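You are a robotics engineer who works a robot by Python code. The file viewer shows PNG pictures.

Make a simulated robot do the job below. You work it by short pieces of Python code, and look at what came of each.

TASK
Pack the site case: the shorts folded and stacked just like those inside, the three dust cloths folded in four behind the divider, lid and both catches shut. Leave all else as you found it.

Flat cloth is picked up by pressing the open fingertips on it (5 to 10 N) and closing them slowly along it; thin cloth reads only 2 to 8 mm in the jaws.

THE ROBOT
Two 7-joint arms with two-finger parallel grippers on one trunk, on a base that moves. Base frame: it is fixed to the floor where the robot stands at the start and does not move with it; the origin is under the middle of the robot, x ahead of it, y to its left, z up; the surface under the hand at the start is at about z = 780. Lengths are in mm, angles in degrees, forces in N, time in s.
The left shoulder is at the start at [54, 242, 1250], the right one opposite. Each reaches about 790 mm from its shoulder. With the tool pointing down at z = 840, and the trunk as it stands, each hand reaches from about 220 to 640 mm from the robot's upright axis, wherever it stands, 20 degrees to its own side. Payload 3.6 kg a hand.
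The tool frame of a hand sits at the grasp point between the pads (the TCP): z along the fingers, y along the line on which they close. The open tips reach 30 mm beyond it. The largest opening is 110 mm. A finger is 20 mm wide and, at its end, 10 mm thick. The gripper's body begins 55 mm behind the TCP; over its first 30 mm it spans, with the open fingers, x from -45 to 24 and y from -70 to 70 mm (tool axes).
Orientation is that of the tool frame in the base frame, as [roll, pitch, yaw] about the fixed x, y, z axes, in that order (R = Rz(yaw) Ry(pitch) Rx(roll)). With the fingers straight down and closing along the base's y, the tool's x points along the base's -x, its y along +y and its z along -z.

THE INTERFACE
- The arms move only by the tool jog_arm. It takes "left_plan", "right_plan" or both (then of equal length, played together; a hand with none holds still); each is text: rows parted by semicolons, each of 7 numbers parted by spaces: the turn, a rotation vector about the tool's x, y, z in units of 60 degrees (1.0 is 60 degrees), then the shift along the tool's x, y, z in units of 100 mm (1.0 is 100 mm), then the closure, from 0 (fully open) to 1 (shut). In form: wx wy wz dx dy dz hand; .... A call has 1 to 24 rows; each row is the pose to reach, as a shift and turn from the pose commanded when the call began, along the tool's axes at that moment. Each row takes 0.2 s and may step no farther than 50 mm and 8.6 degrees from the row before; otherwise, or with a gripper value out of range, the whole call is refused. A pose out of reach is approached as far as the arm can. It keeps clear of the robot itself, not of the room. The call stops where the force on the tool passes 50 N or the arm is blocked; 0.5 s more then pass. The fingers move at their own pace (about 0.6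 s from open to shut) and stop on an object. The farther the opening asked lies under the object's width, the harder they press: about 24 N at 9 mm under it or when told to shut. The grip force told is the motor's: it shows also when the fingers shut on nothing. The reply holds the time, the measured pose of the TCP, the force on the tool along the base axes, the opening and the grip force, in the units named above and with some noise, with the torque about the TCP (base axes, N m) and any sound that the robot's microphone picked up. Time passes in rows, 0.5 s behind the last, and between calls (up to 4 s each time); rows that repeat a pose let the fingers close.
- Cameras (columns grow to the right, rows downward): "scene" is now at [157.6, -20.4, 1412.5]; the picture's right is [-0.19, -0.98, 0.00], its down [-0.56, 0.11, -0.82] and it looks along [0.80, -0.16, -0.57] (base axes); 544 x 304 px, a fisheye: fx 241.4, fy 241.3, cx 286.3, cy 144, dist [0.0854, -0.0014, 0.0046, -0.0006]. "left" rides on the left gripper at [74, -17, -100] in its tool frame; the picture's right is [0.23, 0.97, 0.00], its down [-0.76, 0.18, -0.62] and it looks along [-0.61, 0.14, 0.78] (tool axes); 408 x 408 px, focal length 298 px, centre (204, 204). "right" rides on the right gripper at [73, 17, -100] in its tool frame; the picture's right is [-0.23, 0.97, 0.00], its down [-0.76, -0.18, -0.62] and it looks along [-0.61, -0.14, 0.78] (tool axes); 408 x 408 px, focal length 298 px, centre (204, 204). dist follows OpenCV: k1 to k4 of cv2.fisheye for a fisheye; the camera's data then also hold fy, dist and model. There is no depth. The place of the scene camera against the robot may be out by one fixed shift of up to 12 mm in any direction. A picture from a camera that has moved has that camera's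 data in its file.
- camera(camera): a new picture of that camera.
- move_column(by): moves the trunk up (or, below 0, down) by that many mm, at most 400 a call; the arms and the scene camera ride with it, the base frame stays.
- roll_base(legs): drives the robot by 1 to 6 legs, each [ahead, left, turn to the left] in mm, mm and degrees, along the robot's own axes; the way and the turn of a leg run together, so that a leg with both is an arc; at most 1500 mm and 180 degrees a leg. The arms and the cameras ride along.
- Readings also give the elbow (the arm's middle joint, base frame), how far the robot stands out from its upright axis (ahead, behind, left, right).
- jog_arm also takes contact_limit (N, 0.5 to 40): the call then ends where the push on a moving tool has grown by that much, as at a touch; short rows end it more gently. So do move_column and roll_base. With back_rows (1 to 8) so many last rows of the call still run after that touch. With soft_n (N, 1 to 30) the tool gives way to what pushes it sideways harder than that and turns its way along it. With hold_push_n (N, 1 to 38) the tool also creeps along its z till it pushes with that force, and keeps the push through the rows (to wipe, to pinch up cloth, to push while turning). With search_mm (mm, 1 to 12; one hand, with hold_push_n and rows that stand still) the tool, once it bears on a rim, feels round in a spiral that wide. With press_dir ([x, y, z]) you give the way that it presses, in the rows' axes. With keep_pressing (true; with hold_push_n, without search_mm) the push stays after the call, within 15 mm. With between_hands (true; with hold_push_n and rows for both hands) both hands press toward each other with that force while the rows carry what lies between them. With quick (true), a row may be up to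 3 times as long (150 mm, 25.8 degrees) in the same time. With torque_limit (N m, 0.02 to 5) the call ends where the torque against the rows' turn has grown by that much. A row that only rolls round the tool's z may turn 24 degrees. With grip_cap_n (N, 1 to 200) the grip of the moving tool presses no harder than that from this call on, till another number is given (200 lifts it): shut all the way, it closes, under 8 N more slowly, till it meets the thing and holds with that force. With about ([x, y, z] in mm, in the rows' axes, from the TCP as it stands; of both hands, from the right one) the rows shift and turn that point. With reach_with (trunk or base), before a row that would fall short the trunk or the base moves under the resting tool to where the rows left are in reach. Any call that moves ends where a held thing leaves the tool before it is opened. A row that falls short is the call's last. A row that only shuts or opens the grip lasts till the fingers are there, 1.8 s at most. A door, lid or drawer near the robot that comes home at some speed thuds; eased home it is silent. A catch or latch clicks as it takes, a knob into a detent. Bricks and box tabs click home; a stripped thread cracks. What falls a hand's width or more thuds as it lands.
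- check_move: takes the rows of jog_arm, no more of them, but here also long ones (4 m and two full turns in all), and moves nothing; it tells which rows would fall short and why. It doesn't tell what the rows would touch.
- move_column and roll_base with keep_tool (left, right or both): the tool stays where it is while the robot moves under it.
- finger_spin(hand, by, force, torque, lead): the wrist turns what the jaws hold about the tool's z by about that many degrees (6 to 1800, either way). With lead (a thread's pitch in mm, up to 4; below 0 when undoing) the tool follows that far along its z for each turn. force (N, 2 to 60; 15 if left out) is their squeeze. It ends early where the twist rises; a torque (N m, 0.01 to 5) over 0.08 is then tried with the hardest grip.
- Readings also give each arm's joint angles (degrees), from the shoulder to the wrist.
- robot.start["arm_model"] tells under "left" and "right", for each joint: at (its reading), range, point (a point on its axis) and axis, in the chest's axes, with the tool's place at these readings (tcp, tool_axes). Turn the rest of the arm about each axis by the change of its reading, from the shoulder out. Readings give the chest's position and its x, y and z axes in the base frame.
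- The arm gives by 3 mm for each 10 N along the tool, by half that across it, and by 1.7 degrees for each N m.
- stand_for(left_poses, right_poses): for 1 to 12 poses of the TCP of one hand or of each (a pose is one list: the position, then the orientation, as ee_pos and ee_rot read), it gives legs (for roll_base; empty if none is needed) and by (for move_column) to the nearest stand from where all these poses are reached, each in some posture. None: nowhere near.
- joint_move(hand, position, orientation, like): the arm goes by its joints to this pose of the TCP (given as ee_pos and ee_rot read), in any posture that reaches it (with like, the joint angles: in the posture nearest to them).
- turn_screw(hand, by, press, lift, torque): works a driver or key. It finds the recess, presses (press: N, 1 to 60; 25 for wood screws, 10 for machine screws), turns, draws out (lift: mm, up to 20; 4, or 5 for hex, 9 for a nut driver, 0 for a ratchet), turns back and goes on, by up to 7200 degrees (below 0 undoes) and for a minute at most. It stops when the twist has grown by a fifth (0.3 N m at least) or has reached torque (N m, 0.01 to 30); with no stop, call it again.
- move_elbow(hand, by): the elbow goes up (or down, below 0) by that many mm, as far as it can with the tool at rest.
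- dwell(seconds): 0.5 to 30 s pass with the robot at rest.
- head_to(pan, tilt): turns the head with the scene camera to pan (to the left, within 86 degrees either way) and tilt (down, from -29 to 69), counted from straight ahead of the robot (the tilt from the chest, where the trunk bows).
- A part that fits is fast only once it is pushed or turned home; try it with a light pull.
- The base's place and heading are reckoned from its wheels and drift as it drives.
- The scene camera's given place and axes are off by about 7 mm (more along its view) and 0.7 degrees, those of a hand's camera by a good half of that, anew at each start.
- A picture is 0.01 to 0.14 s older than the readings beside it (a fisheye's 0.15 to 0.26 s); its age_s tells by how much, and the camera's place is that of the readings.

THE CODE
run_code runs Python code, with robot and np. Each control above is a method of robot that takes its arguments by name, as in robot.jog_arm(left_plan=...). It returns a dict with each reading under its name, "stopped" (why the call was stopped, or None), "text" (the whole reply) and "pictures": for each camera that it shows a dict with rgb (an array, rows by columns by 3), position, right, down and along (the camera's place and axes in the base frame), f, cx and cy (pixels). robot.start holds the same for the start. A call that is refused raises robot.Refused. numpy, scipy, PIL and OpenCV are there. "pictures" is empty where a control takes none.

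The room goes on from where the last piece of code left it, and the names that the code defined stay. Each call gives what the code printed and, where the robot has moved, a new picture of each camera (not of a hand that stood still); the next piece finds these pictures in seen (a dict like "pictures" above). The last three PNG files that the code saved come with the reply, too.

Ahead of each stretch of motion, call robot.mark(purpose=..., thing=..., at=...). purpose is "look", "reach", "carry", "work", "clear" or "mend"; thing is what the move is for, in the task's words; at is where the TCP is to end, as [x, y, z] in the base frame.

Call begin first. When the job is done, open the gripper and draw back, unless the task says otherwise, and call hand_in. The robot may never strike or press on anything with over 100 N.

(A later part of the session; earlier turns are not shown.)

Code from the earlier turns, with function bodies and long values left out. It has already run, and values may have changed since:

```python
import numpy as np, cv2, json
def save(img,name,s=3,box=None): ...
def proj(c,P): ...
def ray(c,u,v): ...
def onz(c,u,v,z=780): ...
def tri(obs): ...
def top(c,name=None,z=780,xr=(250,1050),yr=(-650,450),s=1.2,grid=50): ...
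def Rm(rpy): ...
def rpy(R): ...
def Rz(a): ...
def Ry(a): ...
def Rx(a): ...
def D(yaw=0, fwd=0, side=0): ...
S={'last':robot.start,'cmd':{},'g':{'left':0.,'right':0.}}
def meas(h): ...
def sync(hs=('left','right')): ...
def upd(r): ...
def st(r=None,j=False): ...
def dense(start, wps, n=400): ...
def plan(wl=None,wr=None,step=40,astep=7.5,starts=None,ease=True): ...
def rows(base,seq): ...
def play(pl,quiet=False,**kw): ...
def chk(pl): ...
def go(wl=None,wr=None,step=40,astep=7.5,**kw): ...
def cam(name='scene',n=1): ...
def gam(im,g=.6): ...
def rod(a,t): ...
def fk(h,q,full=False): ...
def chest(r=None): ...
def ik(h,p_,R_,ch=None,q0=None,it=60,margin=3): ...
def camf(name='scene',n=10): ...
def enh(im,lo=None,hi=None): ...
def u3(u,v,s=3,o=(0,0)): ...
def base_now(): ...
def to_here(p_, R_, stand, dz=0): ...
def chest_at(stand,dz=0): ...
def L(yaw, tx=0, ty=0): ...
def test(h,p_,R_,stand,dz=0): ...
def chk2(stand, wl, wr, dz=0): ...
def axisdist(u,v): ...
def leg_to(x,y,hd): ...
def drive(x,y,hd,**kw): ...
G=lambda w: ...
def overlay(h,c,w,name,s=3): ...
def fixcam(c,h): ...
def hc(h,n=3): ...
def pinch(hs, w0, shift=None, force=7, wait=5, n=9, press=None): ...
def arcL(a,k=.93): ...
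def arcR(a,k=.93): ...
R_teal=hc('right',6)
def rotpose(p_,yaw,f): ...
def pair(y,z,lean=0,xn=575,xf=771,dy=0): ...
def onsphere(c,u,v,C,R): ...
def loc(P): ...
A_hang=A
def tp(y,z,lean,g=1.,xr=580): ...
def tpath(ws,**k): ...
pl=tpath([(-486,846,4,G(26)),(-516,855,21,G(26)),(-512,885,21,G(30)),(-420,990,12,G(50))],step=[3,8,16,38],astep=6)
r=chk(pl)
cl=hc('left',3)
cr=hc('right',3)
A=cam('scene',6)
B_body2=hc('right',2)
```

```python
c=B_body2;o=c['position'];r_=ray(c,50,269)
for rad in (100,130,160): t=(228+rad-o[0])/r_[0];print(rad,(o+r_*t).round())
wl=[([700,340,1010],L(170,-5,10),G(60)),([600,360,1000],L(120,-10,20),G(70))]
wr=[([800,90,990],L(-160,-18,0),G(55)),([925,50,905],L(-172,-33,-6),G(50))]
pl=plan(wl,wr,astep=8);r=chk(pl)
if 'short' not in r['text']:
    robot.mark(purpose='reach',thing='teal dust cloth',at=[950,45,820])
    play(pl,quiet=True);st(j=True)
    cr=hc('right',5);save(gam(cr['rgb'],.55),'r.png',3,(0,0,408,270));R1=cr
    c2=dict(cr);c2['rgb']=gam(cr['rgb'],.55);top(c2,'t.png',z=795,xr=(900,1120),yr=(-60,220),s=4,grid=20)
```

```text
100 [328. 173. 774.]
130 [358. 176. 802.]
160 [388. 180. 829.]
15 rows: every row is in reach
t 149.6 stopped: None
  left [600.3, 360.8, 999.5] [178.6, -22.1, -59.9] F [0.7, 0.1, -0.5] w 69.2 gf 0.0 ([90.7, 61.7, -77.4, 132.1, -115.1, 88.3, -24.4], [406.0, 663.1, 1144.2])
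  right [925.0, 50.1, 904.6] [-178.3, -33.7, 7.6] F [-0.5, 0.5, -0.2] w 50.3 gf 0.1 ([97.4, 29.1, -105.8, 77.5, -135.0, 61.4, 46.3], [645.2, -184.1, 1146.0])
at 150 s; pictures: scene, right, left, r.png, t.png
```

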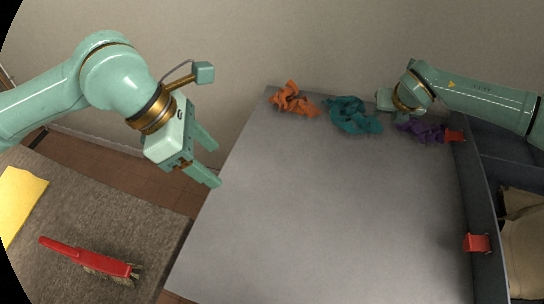

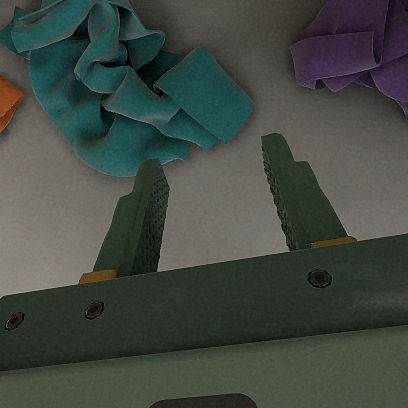

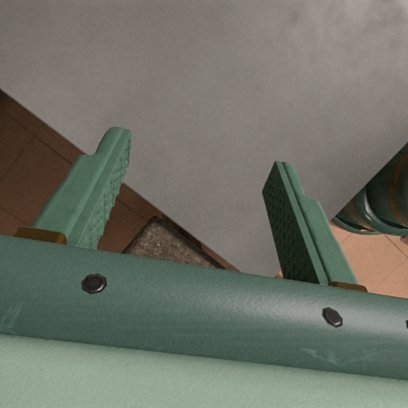

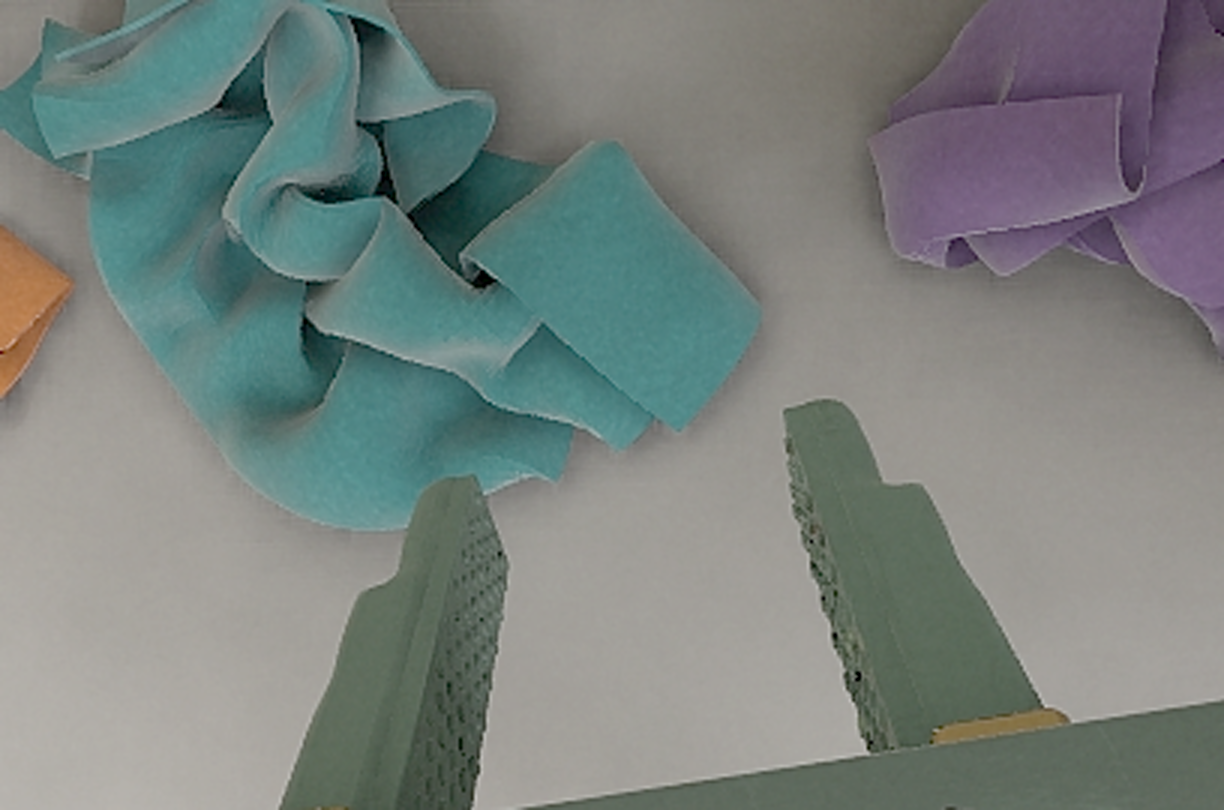

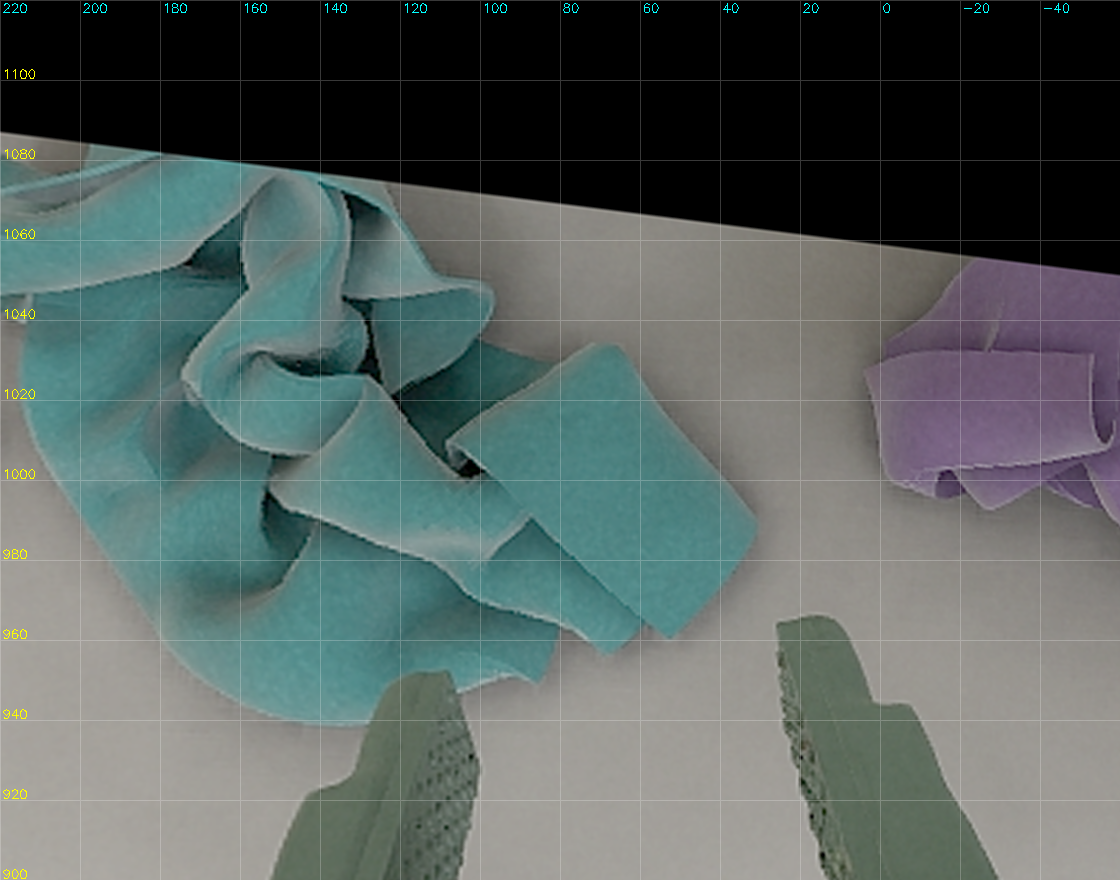

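```python
def T(az,lean,roll):
    # fingers point toward azimuth az, lean degrees from straight down; roll: turn about the tool's axis (0: closing level, camera on the robot's side)
    return Rz(az)@Ry(-lean)@D(roll)
def tip(p_,R_): return np.array(p_,float)-30*R_[:,2]
RR=T(8,50,-90)
pl=plan(wr=[(tip([915,46,850],T(8,44,-130)),T(8,44,-130),G(40)),(tip([925,47,822],RR),RR,G(30))],astep=8);r=chk(pl)
if 'short' not in r['text']:
    robot.mark(purpose='reach',thing='teal dust cloth',at=[945,50,820])
    play(pl,quiet=True);st(j=True)
    R2=hc('right',5);save(gam(R2['rgb'],.55),'r.png',3,(0,0,408,270))
```

```text
13 rows: right hand would fall short: row 12, 13 (row 12: joint 3, 5 at its end (1 is at the shoulder); short by 8.0 mm and 8.0 degrees; another posture of the arm reaches the last pose; with reach_with the robot looks for a place from which the rows are in reach)
at 150 s; pictures: scene
```

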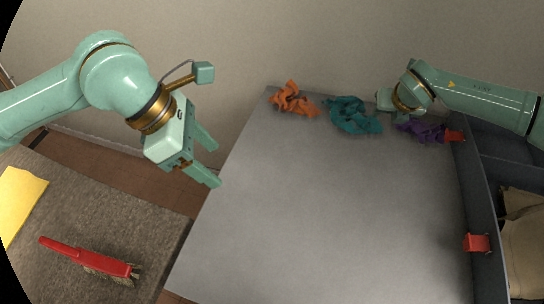

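```python
def track(h,seq,ch=None,q0=None):
    q=np.array(q0 if q0 is not None else S['last'][h+'_joint angles'],float);worst=0
    for s in seq:
        q,e,ea,pts=ik(h,s[0],s[1],ch,q,it=30,margin=1);worst=max(worst,e+2*ea)
    return q,worst,pts
for az in (-20,0,15,30,45):
    for lean in (35,45,55):
        RR=T(az,lean,-90);pl=plan(wr=[(tip([945,50,800],RR),RR)])
        q,w,pts=track('right',pl['right']);print(az,lean,round(w),q.round(),pts[3].round())
```

```text
-20 35 0 [  97.   10. -127.   59. -131.   63.   -9.] [ 655.  -85. 1131.]
-20 45 0 [  97.    8. -133.   64. -145.   65.    6.] [ 655.  -76. 1131.]
-20 55 0 [  96.    5. -139.   66. -157.   71.   18.] [ 652.  -60. 1124.]
0 35 0 [  98.   18. -128.   68. -132.   48.  -18.] [ 655. -127. 1140.]
0 45 0 [  99.   17. -133.   74. -154.   50.    4.] [ 655. -127. 1141.]
0 55 13 [ 102.   10. -146.   74. -163.   52.   25.] [ 657.  -91. 1152.]
15 35 0 [  99.   22. -128.   70. -125.   36.  -32.] [ 652. -150. 1143.]
15 45 0 [  99.   23. -132.   76. -156.   35.   -1.] [ 650. -159. 1141.]
15 55 59 [  89.   33. -113.   76. -163.   41.  -18.] [ 632. -205. 1101.]
30 35 0 [  98.   25. -128.   67. -105.   26.  -61.] [ 649. -166. 1140.]
30 45 0 [  99.   27. -134.   73. -150.   17.   -9.] [ 647. -176. 1142.]
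30 55 7 [  58.   35.  -67.   76. -158.   33.  -64.] [ 576. -223.  994.]
45 35 0 [  92.   28. -115.   61.  -83.   31. -108.] [ 642. -182. 1113.]
45 45 0 [ 102.   23. -145.   66. -137.   -8.  -14.] [ 650. -163. 1154.]
45 55 0 [  87.   35. -117.   68. -163.   -2.  -14.] [ 625. -216. 1092.]
at 150 s; pictures: none, as the robot has not moved
```

```python
RR=T(-5,46,-90)
pl=plan(wr=[(tip([922,52,850],T(0,40,-130)),T(0,40,-130),G(40)),(tip([928,54,820],RR),RR,G(30))],astep=8);r=chk(pl)
if 'short' not in r['text']:
    robot.mark(purpose='reach',thing='teal dust cloth',at=[945,50,820])
    play(pl,quiet=True);st(j=True)
    R2=hc('right',5);save(gam(R2['rgb'],.55),'r.png',3,(0,0,408,270))
```

```text
12 rows: every row is in reach
t 152.4 stopped: None
  left [600.0, 360.8, 999.9] [178.7, -22.2, -59.9] F [0.7, 0.0, -0.6] w 69.2 gf 0.0 ([90.7, 61.8, -77.3, 132.3, -115.2, 88.3, -24.2], [406.0, 663.1, 1144.2])
  right [906.6, 56.8, 841.0] [134.0, 0.2, 85.0] F [-0.4, 0.3, -0.1] w 31.2 gf 0.0 ([102.9, 15.8, -134.8, 80.4, -154.5, 59.0, 8.4], [656.1, -119.1, 1162.1])
at 152 s; pictures: scene, right, r.png
```

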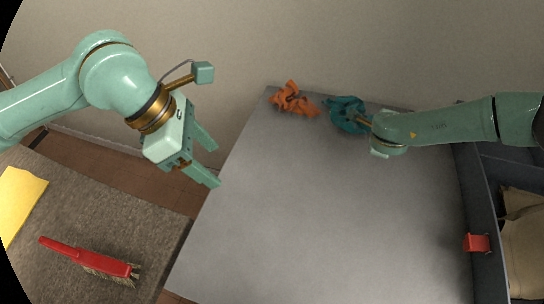

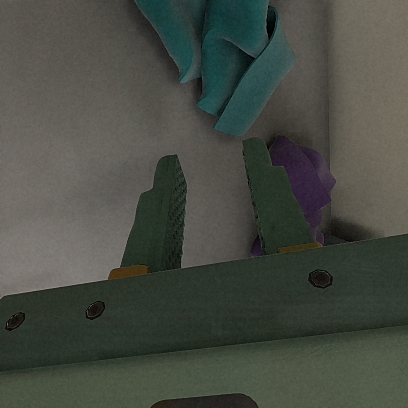

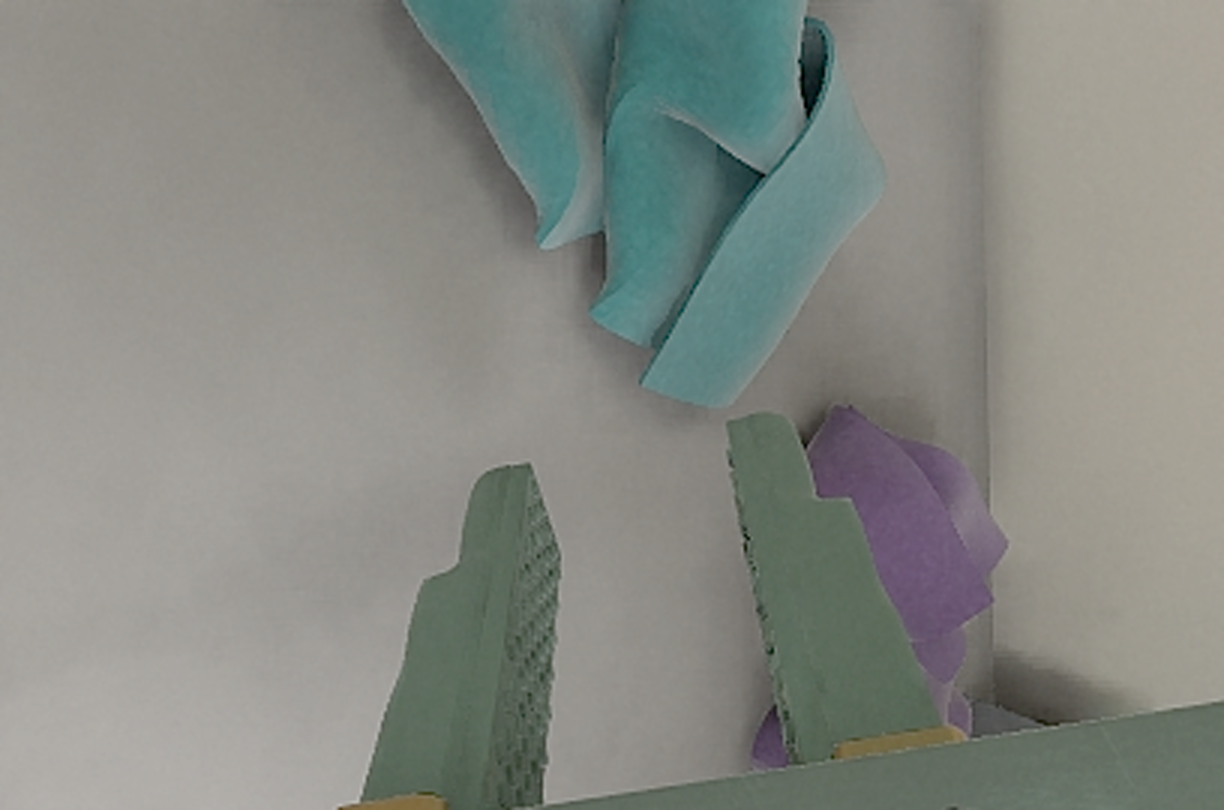

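```python
for nm,a,b in (('corner',(680,432),(640,383)),('fold end',(761,316),(725,406)),('pleat',(618,450),(590,315)),('pleat2',(556,482),(541,249)),('loop',(462,255),(815,19))):
    P,e=tri([(R1,*u3(*a)),(R2,*u3(*b))]);print(nm,P.round(1),e)
```

```text
corner [960.3  52.3 791.6] [array([0.3, 0.4]), array([ 0.3, -0.6])]
fold end [988.4  29.6 786.6] [array([1.4, 1.5]), array([ 1. , -2.2])]
pleat [956.7  69.2 787.9] [array([0.6, 0.6]), array([ 0.5, -1.3])]
pleat2 [948.9  86.2 790.5] [array([0.7, 0.6]), array([ 0.5, -1.4])]
loop [1003.3  101.5  813.4] [array([0.6, 0.4]), array([ 0.5, -1.1])]
at 152 s; pictures: none, as the robot has not moved
```

```python
robot.mark(purpose='reach',thing='teal dust cloth',at=[960,51,820])
go(wr=[(tip([957,51,806],RR),RR,G(30))],step=20,quiet=True)
r=go(wr=[(tip([962,50.5,794],RR),RR,G(30))],step=3,contact_limit=2)
pm,_=meas('right');print('tip',pm+30*RR[:,2])
save(gam(cam('right',3)['rgb'],.55),'r.png',3,(0,0,408,270))
```

```text
!! right off by 7.8 0.2
t 154.7 stopped: stopped in row 5 (right hand): the force on the tool changed by as much as was asked; the commanded pose now lies on the row's line, as far along as the tool got
  left [599.8, 360.7, 1000.0] [178.7, -22.2, -59.9] F [0.5, -0.2, -0.6] w 69.2 gf 0.0 
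  right [937.0, 53.3, 821.8] [134.1, 0.1, 84.9] F [-0.5, 0.6, 0.2] w 31.2 gf 0.0 
tip [958.49807486  51.41916216 800.96024889]
at 155 s; pictures: scene, right, r.png
```

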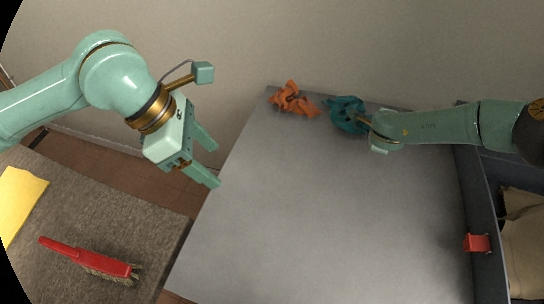

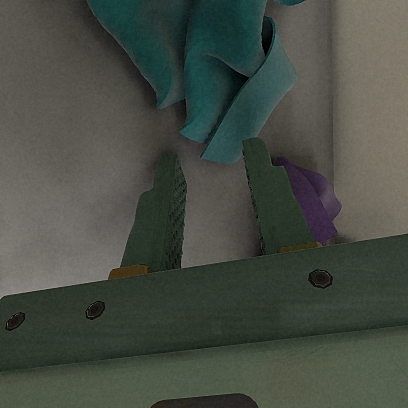

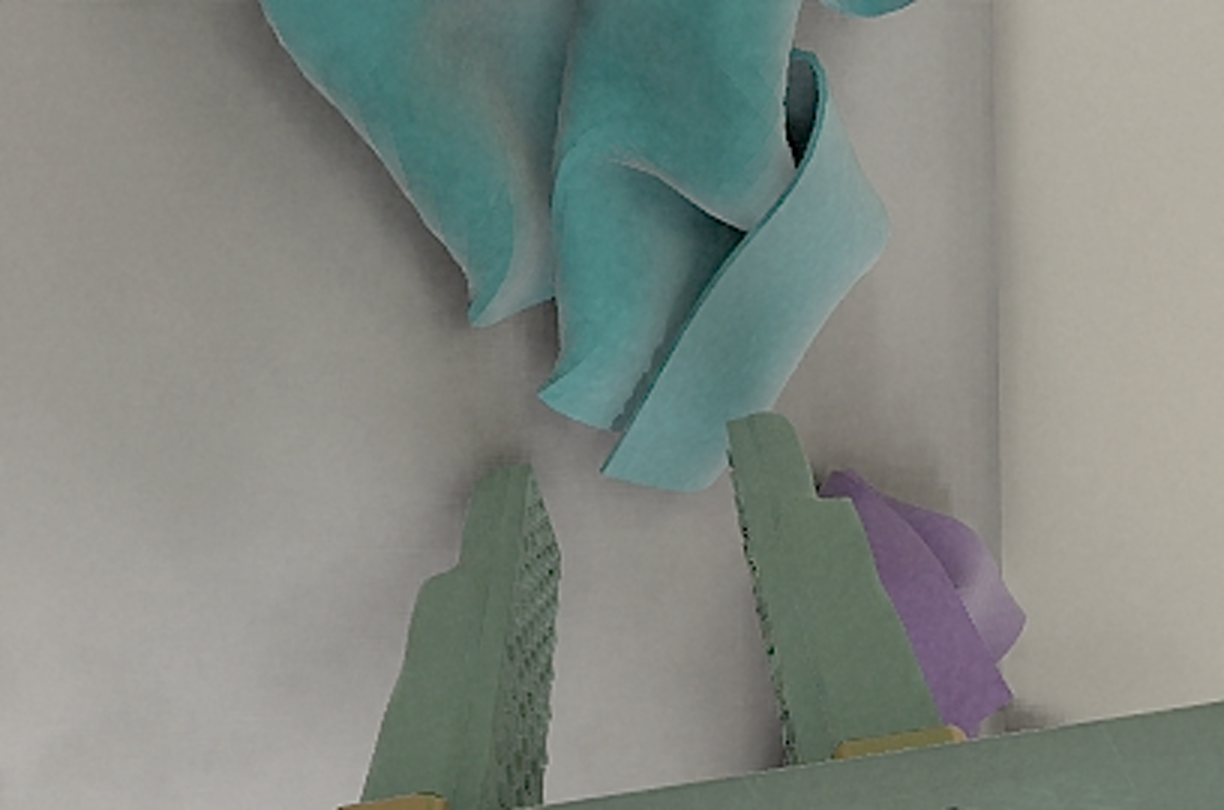

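```python
go(wr=[(tip([982,49.5,800.5],RR),RR,G(30))],step=7)
save(gam(cam('right',3)['rgb'],.55),'r.png',3,(0,0,408,270))
```

```text
t 156.0 stopped: None
  left [599.7, 360.6, 1000.0] [178.7, -22.2, -59.9] F [1.0, 0.0, -0.6] w 69.2 gf 0.0 
  right [960.0, 52.0, 821.7] [134.2, 0.1, 85.0] F [-1.9, 0.8, 2.4] w 31.2 gf 0.2
at 156 s; pictures: scene, right, r.png
```

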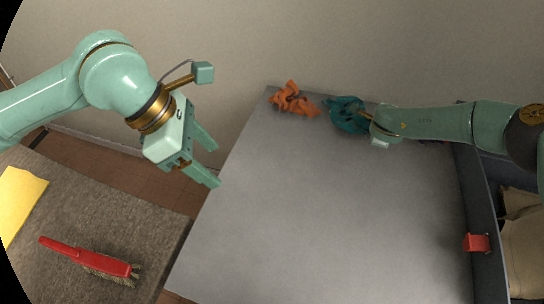

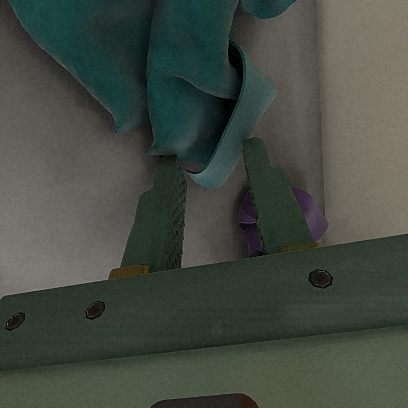

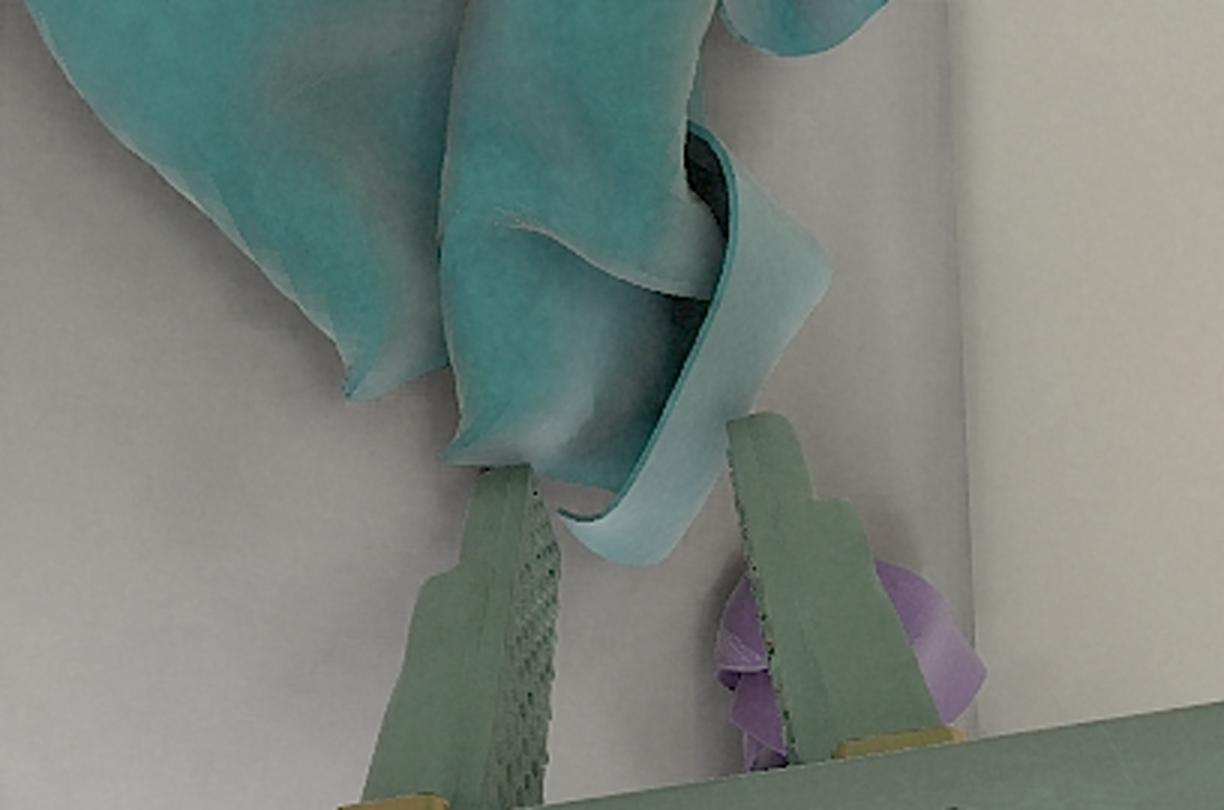

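```python
p0=tip([984,49.5,799],RR)
play({'right':[(tip([983,49.5,800],RR),RR,G(22)),(p0,RR,G(12)),(p0,RR,1.),(p0,RR,1.)]})
robot.mark(purpose='work',thing='teal dust cloth',at=[700,60,1230])
RH=T(20,35,-90)
pl=plan(wr=[(tip([965,50,880],RR),RR),(tip([860,60,1080],T(8,40,-90)),T(8,40,-90)),(tip([720,70,1215],RH),RH)],step=[25,38,38]);r=chk(pl)
if 'short' not in r['text']:
    play(pl,quiet=True);st(j=True)
    A=cam('scene',6);save(gam(A['rgb'],.6),'a.png',3)
```

```text
t 157.5 stopped: None
  left [599.9, 360.6, 1000.0] [178.7, -22.2, -59.9] F [0.7, -0.3, -0.4] w 69.2 gf 0.0 
  right [963.1, 51.6, 819.2] [133.8, 0.0, 85.0] F [-0.3, 0.4, 0.4] w 2.0 gf 24.2 
16 rows: every row is in reach
t 161.2 stopped: None
  left [599.9, 360.7, 1000.0] [178.7, -22.2, -59.9] F [0.6, 0.0, -0.8] w 69.2 gf 0.1 ([90.7, 61.8, -77.3, 132.3, -115.2, 88.3, -24.3], [406.0, 663.1, 1144.2])
  right [703.3, 62.9, 1239.0] [144.9, 0.2, 110.1] F [-0.4, 0.4, 0.0] w 2.0 gf 23.7 ([154.9, 39.5, -107.9, 116.3, -100.7, 86.8, -52.5], [522.1, -252.0, 1372.0])
at 162 s; pictures: scene, right, a.png
```

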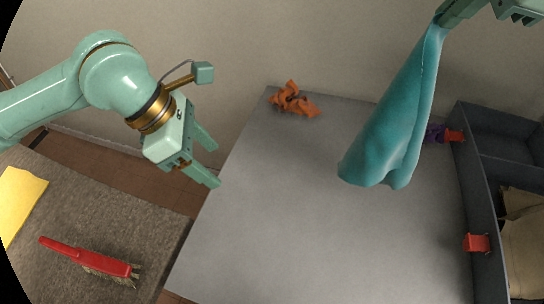

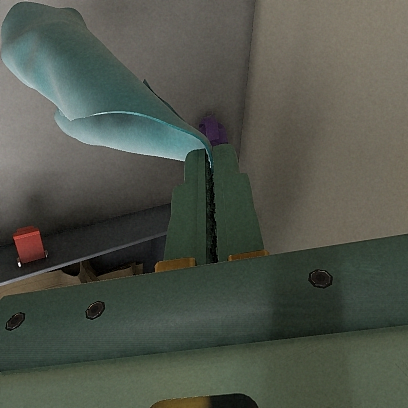

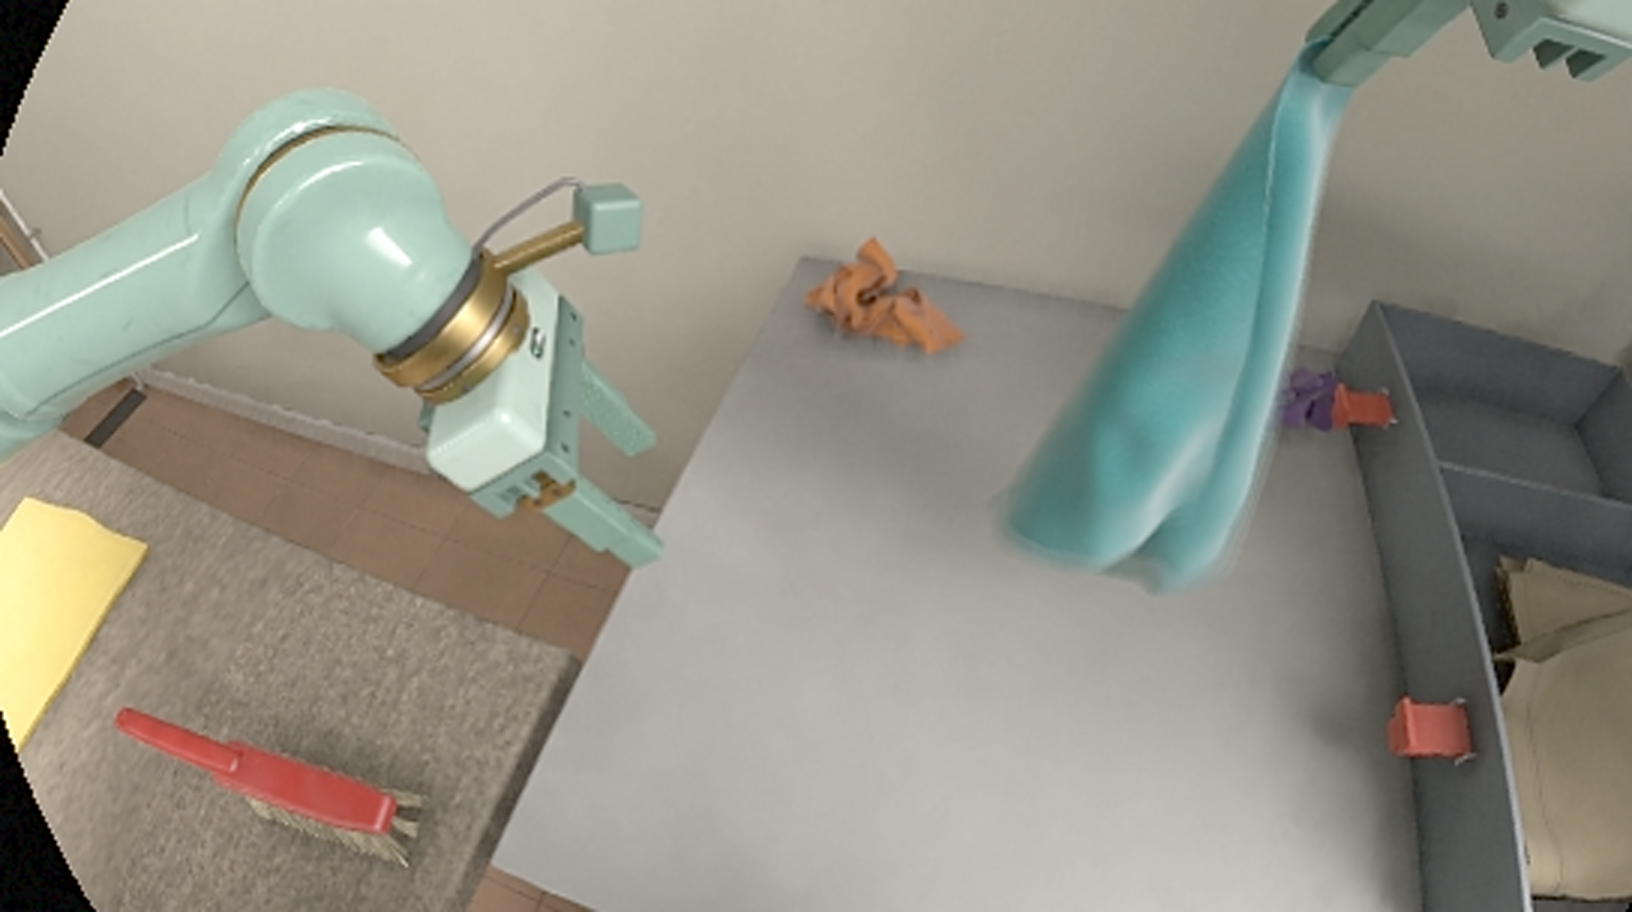

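```python
A=cam('scene',6);save(gam(A['rgb'],.6),'a.png',6,(310,0,480,215))
R1=hc('right',4);save(gam(R1['rgb'],.5),'r.png',5,(0,0,260,200))
for uv in ((1010,530),(1100,570),(1165,590),(1225,560)):
    r_=ray(A,*u3(*uv));o=A['position'];t=((np.array([720,70])-o[:2])@r_[:2])/(r_[:2]@r_[:2]);print((o+r_*t).round())
```

```text
[725. 145. 863.]
[720.  71. 845.]
[700.  27. 868.]
[686.   9. 935.]
at 166 s; pictures: a.png, r.png
```

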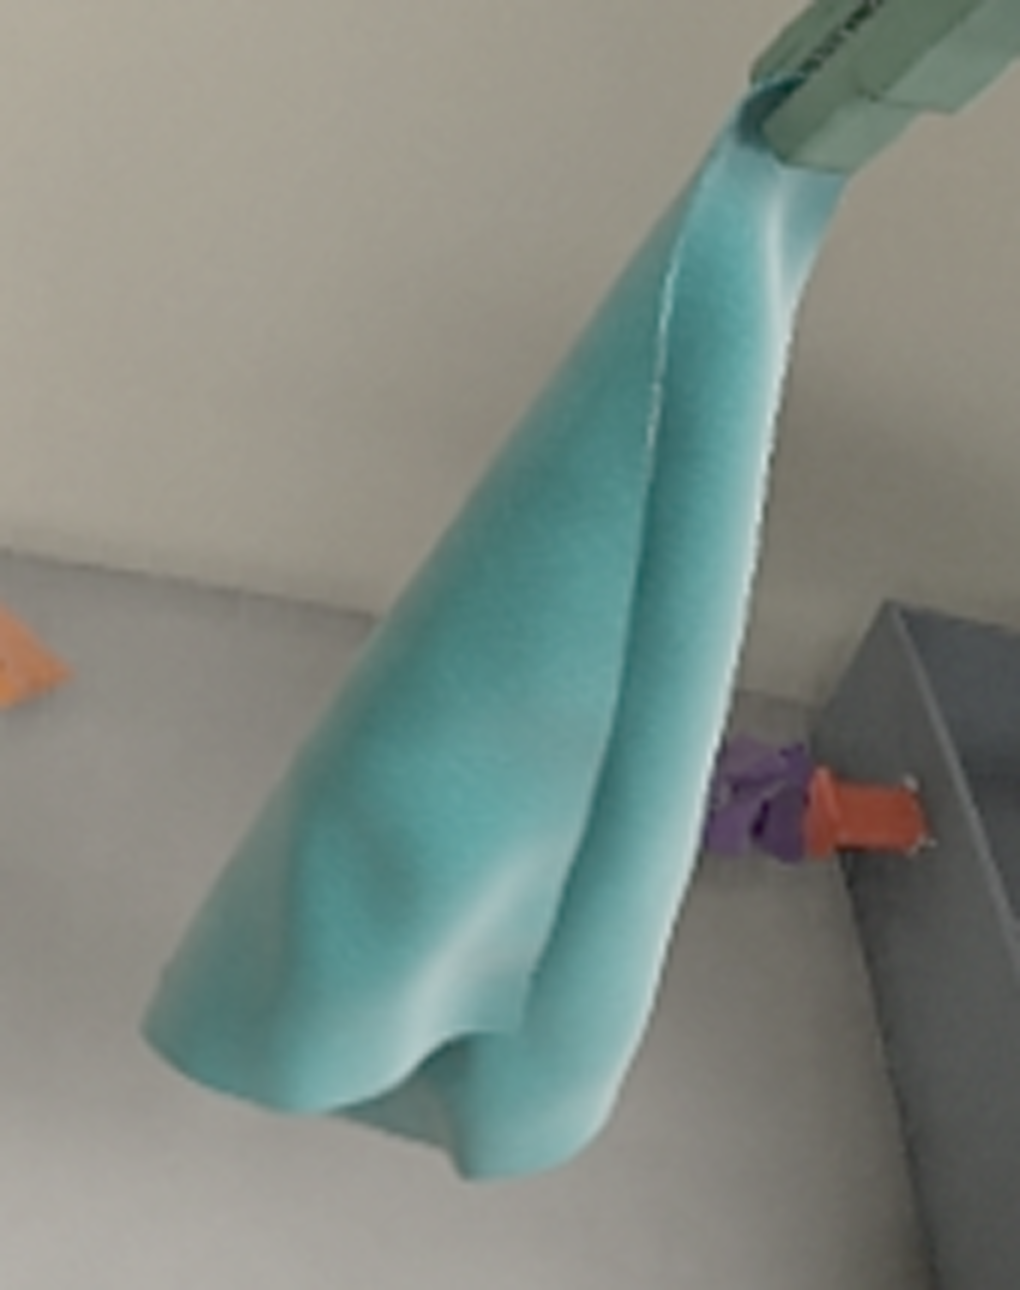

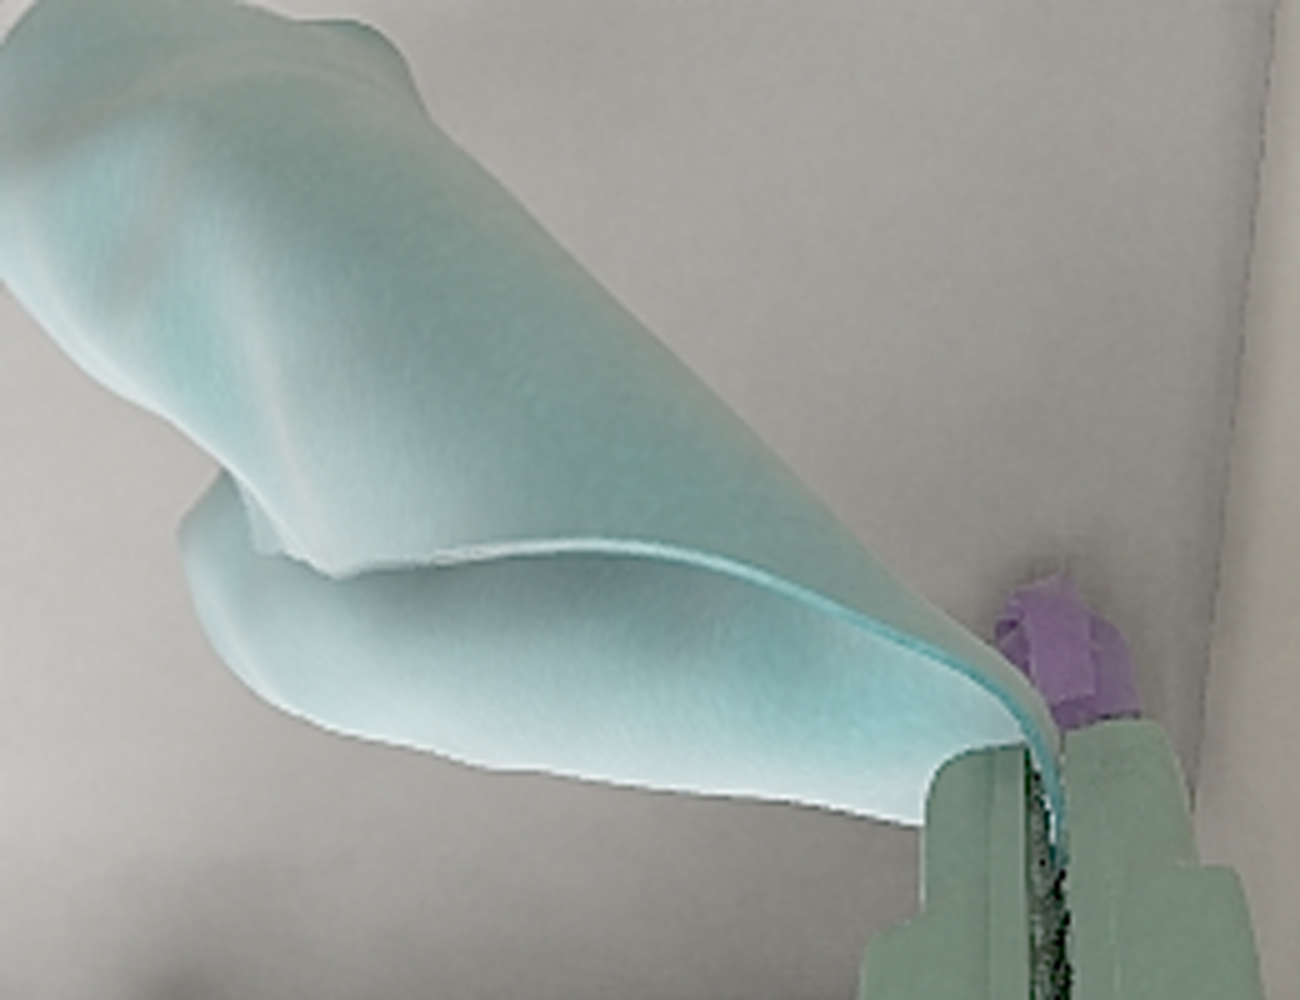

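```python
P,e=tri([(A,*u3(520,1031,6,(310,0))),(R1,*u3(255,553,5))]);print(P.round(),e)
pm,Rm_=meas('right');tp_=pm+30*Rm_[:,2];print('tip',tp_.round(),np.linalg.norm(P-tp_),'scene px of tip',proj(A,tp_),u3(790,135,6,(310,0)))
print('cams',A['position'],R1['position'])
P2,e=tri([(A,*u3(532,972,6,(310,0))),(R1,*u3(340,578,5))]);print(P2.round(),e)
P3,e=tri([(A,*u3(470,1032,6,(310,0))),(R1,*u3(235,480,5))]);print(P3.round(),e)
```

```text
[684.  50. 973.] [array([-1.9, -0.6]), array([-0.2,  3.4])]
tip [ 720.   69. 1214.] 244.8946959571542 scene px of tip [435.55542156  27.16969515] (441.25, 22.083333333333332)
cams [ 405.4  167.5 1304.1] [ 635.84913045  118.70808221 1328.8635172 ]
[699.  48. 983.] [array([-0.9, -0.2]), array([-0. ,  1.6])]
[684.  64. 968.] [array([-1.8, -0.6]), array([-0.2,  3.4])]
at 166 s; pictures: none, as the robot has not moved
```

```python
RH=L(-130,-17,-8);tR=np.array([720,60,1185.])
pred=tR+Rz(-60)@(P-tp_);print(pred)
for az,lean,roll in ((-20,70,90),(-30,70,90),(-20,80,90),(-35,80,90),(-20,70,270),(-35,75,270)):
    RLq=T(az,lean,roll);t0=pred-75*RLq[:,2]
    pl=plan([(tip(t0,RLq),RLq,G(45)),(tip(pred+12*RLq[:,2],RLq),RLq,G(45))])
    q,w,pts=track('left',pl['left']);print(az,lean,roll,round(w),q.round(),pts[3].round(),pts[5].round())
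```

```text
[686.5856765   81.24684001 943.32776973]
-20 70 90 58 [ 138.  -22. -131.  116. -163.   73.   34.] [ 525.  278. 1322.] [ 521.  123. 1077.]
-30 70 90 83 [ 146.  -22. -135.  119. -163.   55.   45.] [ 500.  276. 1354.] [ 535.  148. 1097.]
-20 80 90 102 [ 144.  -22. -134.  121. -163.   70.   43.] [ 506.  276. 1347.] [ 521.  146. 1089.]
-35 80 90 94 [  -6.  -22.  -26.  116. -163.   47. -155.] [241. 245. 883.] [521. 212. 950.]
-20 70 270 119 [ -14.  -22.  -27.  115. -163.   32.   30.] [205. 239. 893.] [491. 201. 922.]
-35 75 270 52 [  -6.  -22.  -24.  116. -163.   50.   23.] [244. 246. 882.] [525. 219. 947.]
at 166 s; pictures: none, as the robot has not moved
```

```python
RH=L(-185,-12,-5);tR=np.array([700,60,1185.])
pred=tR+Rz(-115)@(P-tp_);print(pred)
for az,lean,roll in ((-70,75,90),(-80,80,90),(-70,85,90),(-90,80,90),(-70,75,180),(-80,80,135),(-75,80,270)):
    RLq=T(az,lean,roll);t0=pred-75*RLq[:,2]
    pl=plan([(tip(t0,RLq),RLq,G(45)),(tip(pred+12*RLq[:,2],RLq),RLq,G(45))])
    q,w,pts=track('left',pl['left']);print(az,lean,roll,round(w),q.round(),pts[3].round(),pts[5].round(),'cam side',RLq[:,0].round(1))
```

```text
[698.23872383  99.55809818 943.32776973]
-70 75 90 0 [  72.   30.  -89.  107. -117.   12.  -95.] [ 505.  547. 1035.] [629. 288. 997.] cam side [-0.9 -0.3 -0. ]
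-80 80 90 0 [  59.   27.  -71.   98.  -72.   31. -161.] [482. 528. 983.] [663. 301. 979.] cam side [-1.  -0.2 -0. ]
-70 85 90 0 [  70.   30.  -91.  104. -143.   -5.  -64.] [ 498.  546. 1022.] [627. 294. 961.] cam side [-0.9 -0.3 -0. ]
-90 80 90 30 [  49.   17.  -51.   90.  -90.   62. -171.] [469. 479. 940.] [694. 303. 983.] cam side [-1. -0. -0.]
-70 75 180 0 [  59.   28.  -73.  107. -113.   25.  -25.] [478. 535. 984.] [629. 288. 997.] cam side [ 0.1 -0.2  1. ]
-80 80 135 0 [  57.   26.  -69.   98.  -75.   33. -115.] [478. 524. 976.] [663. 301. 979.] cam side [-0.7 -0.2  0.7]
-75 80 270 0 [ 58.  28. -72. 102. -83.  25.  33.] [475. 532. 978.] [645. 297. 979.] cam side [1.  0.3 0. ]
at 166 s; pictures: none, as the robot has not moved
```

```python
RLq=T(-72,78,270);t0=pred-100*RLq[:,2]
wl=[(tip([640,290,985],L(170,-14,48)),L(170,-14,48),G(55)),(tip(t0,RLq),RLq,G(45))]
Rmid=L(-128,-22,-8)
wr=[(tip([710,65,1200],Rmid),Rmid),(tip(tR,RH),RH)]
pl=plan(wl,wr,astep=6.5);r=chk(pl)
if 'short' not in r['text']:
    robot.mark(purpose='reach',thing='teal dust cloth',at=tip(pred,RLq).round().tolist())
    play(pl,quiet=True);st(j=True)
```

```text
20 rows: every row is in reach
t 171.5 stopped: None
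  left [658.7, 221.3, 971.1] [102.2, -0.2, 17.9] F [2.9, -1.2, -1.9] w 46.2 gf 0.0 ([49.2, 46.2, -59.0, 117.5, -84.1, 32.1, 33.5], [402.9, 608.1, 994.1])
  right [693.7, 56.0, 1213.4] [-173.6, -11.7, -5.4] F [-0.2, 0.1, -0.3] w 2.2 gf 23.6 ([148.1, 35.6, -106.6, 105.1, -91.6, 102.5, 46.2], [548.8, -229.0, 1362.1])
at 172 s; pictures: scene, right, left
```

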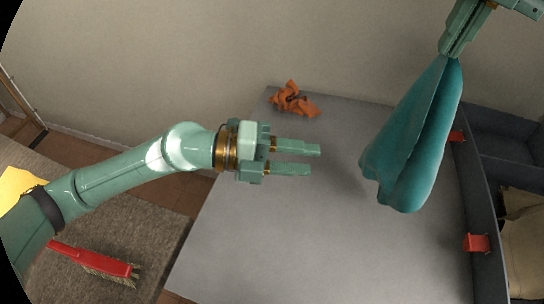

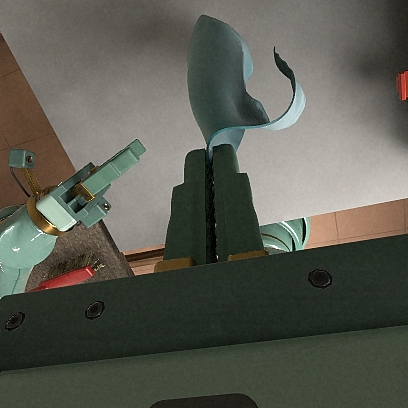

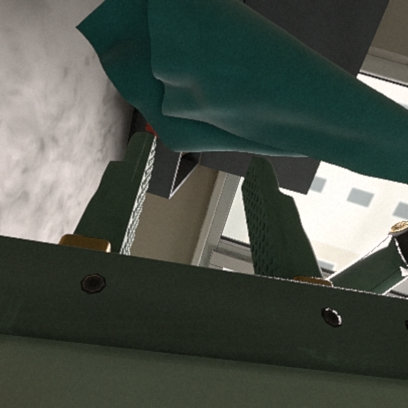

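```python
A=cam('scene',4);save(gam(A['rgb'],.6),'a.png',4,(200,0,520,240))
R1=hc('right',3);save(gam(R1['rgb'],.5),'r.png',3,(0,0,408,270));L1=hc('left',3);save(gam(L1['rgb'],.5),'l.png',3,(0,0,408,290))
```

```text
at 174 s; pictures: a.png, r.png, l.png
```

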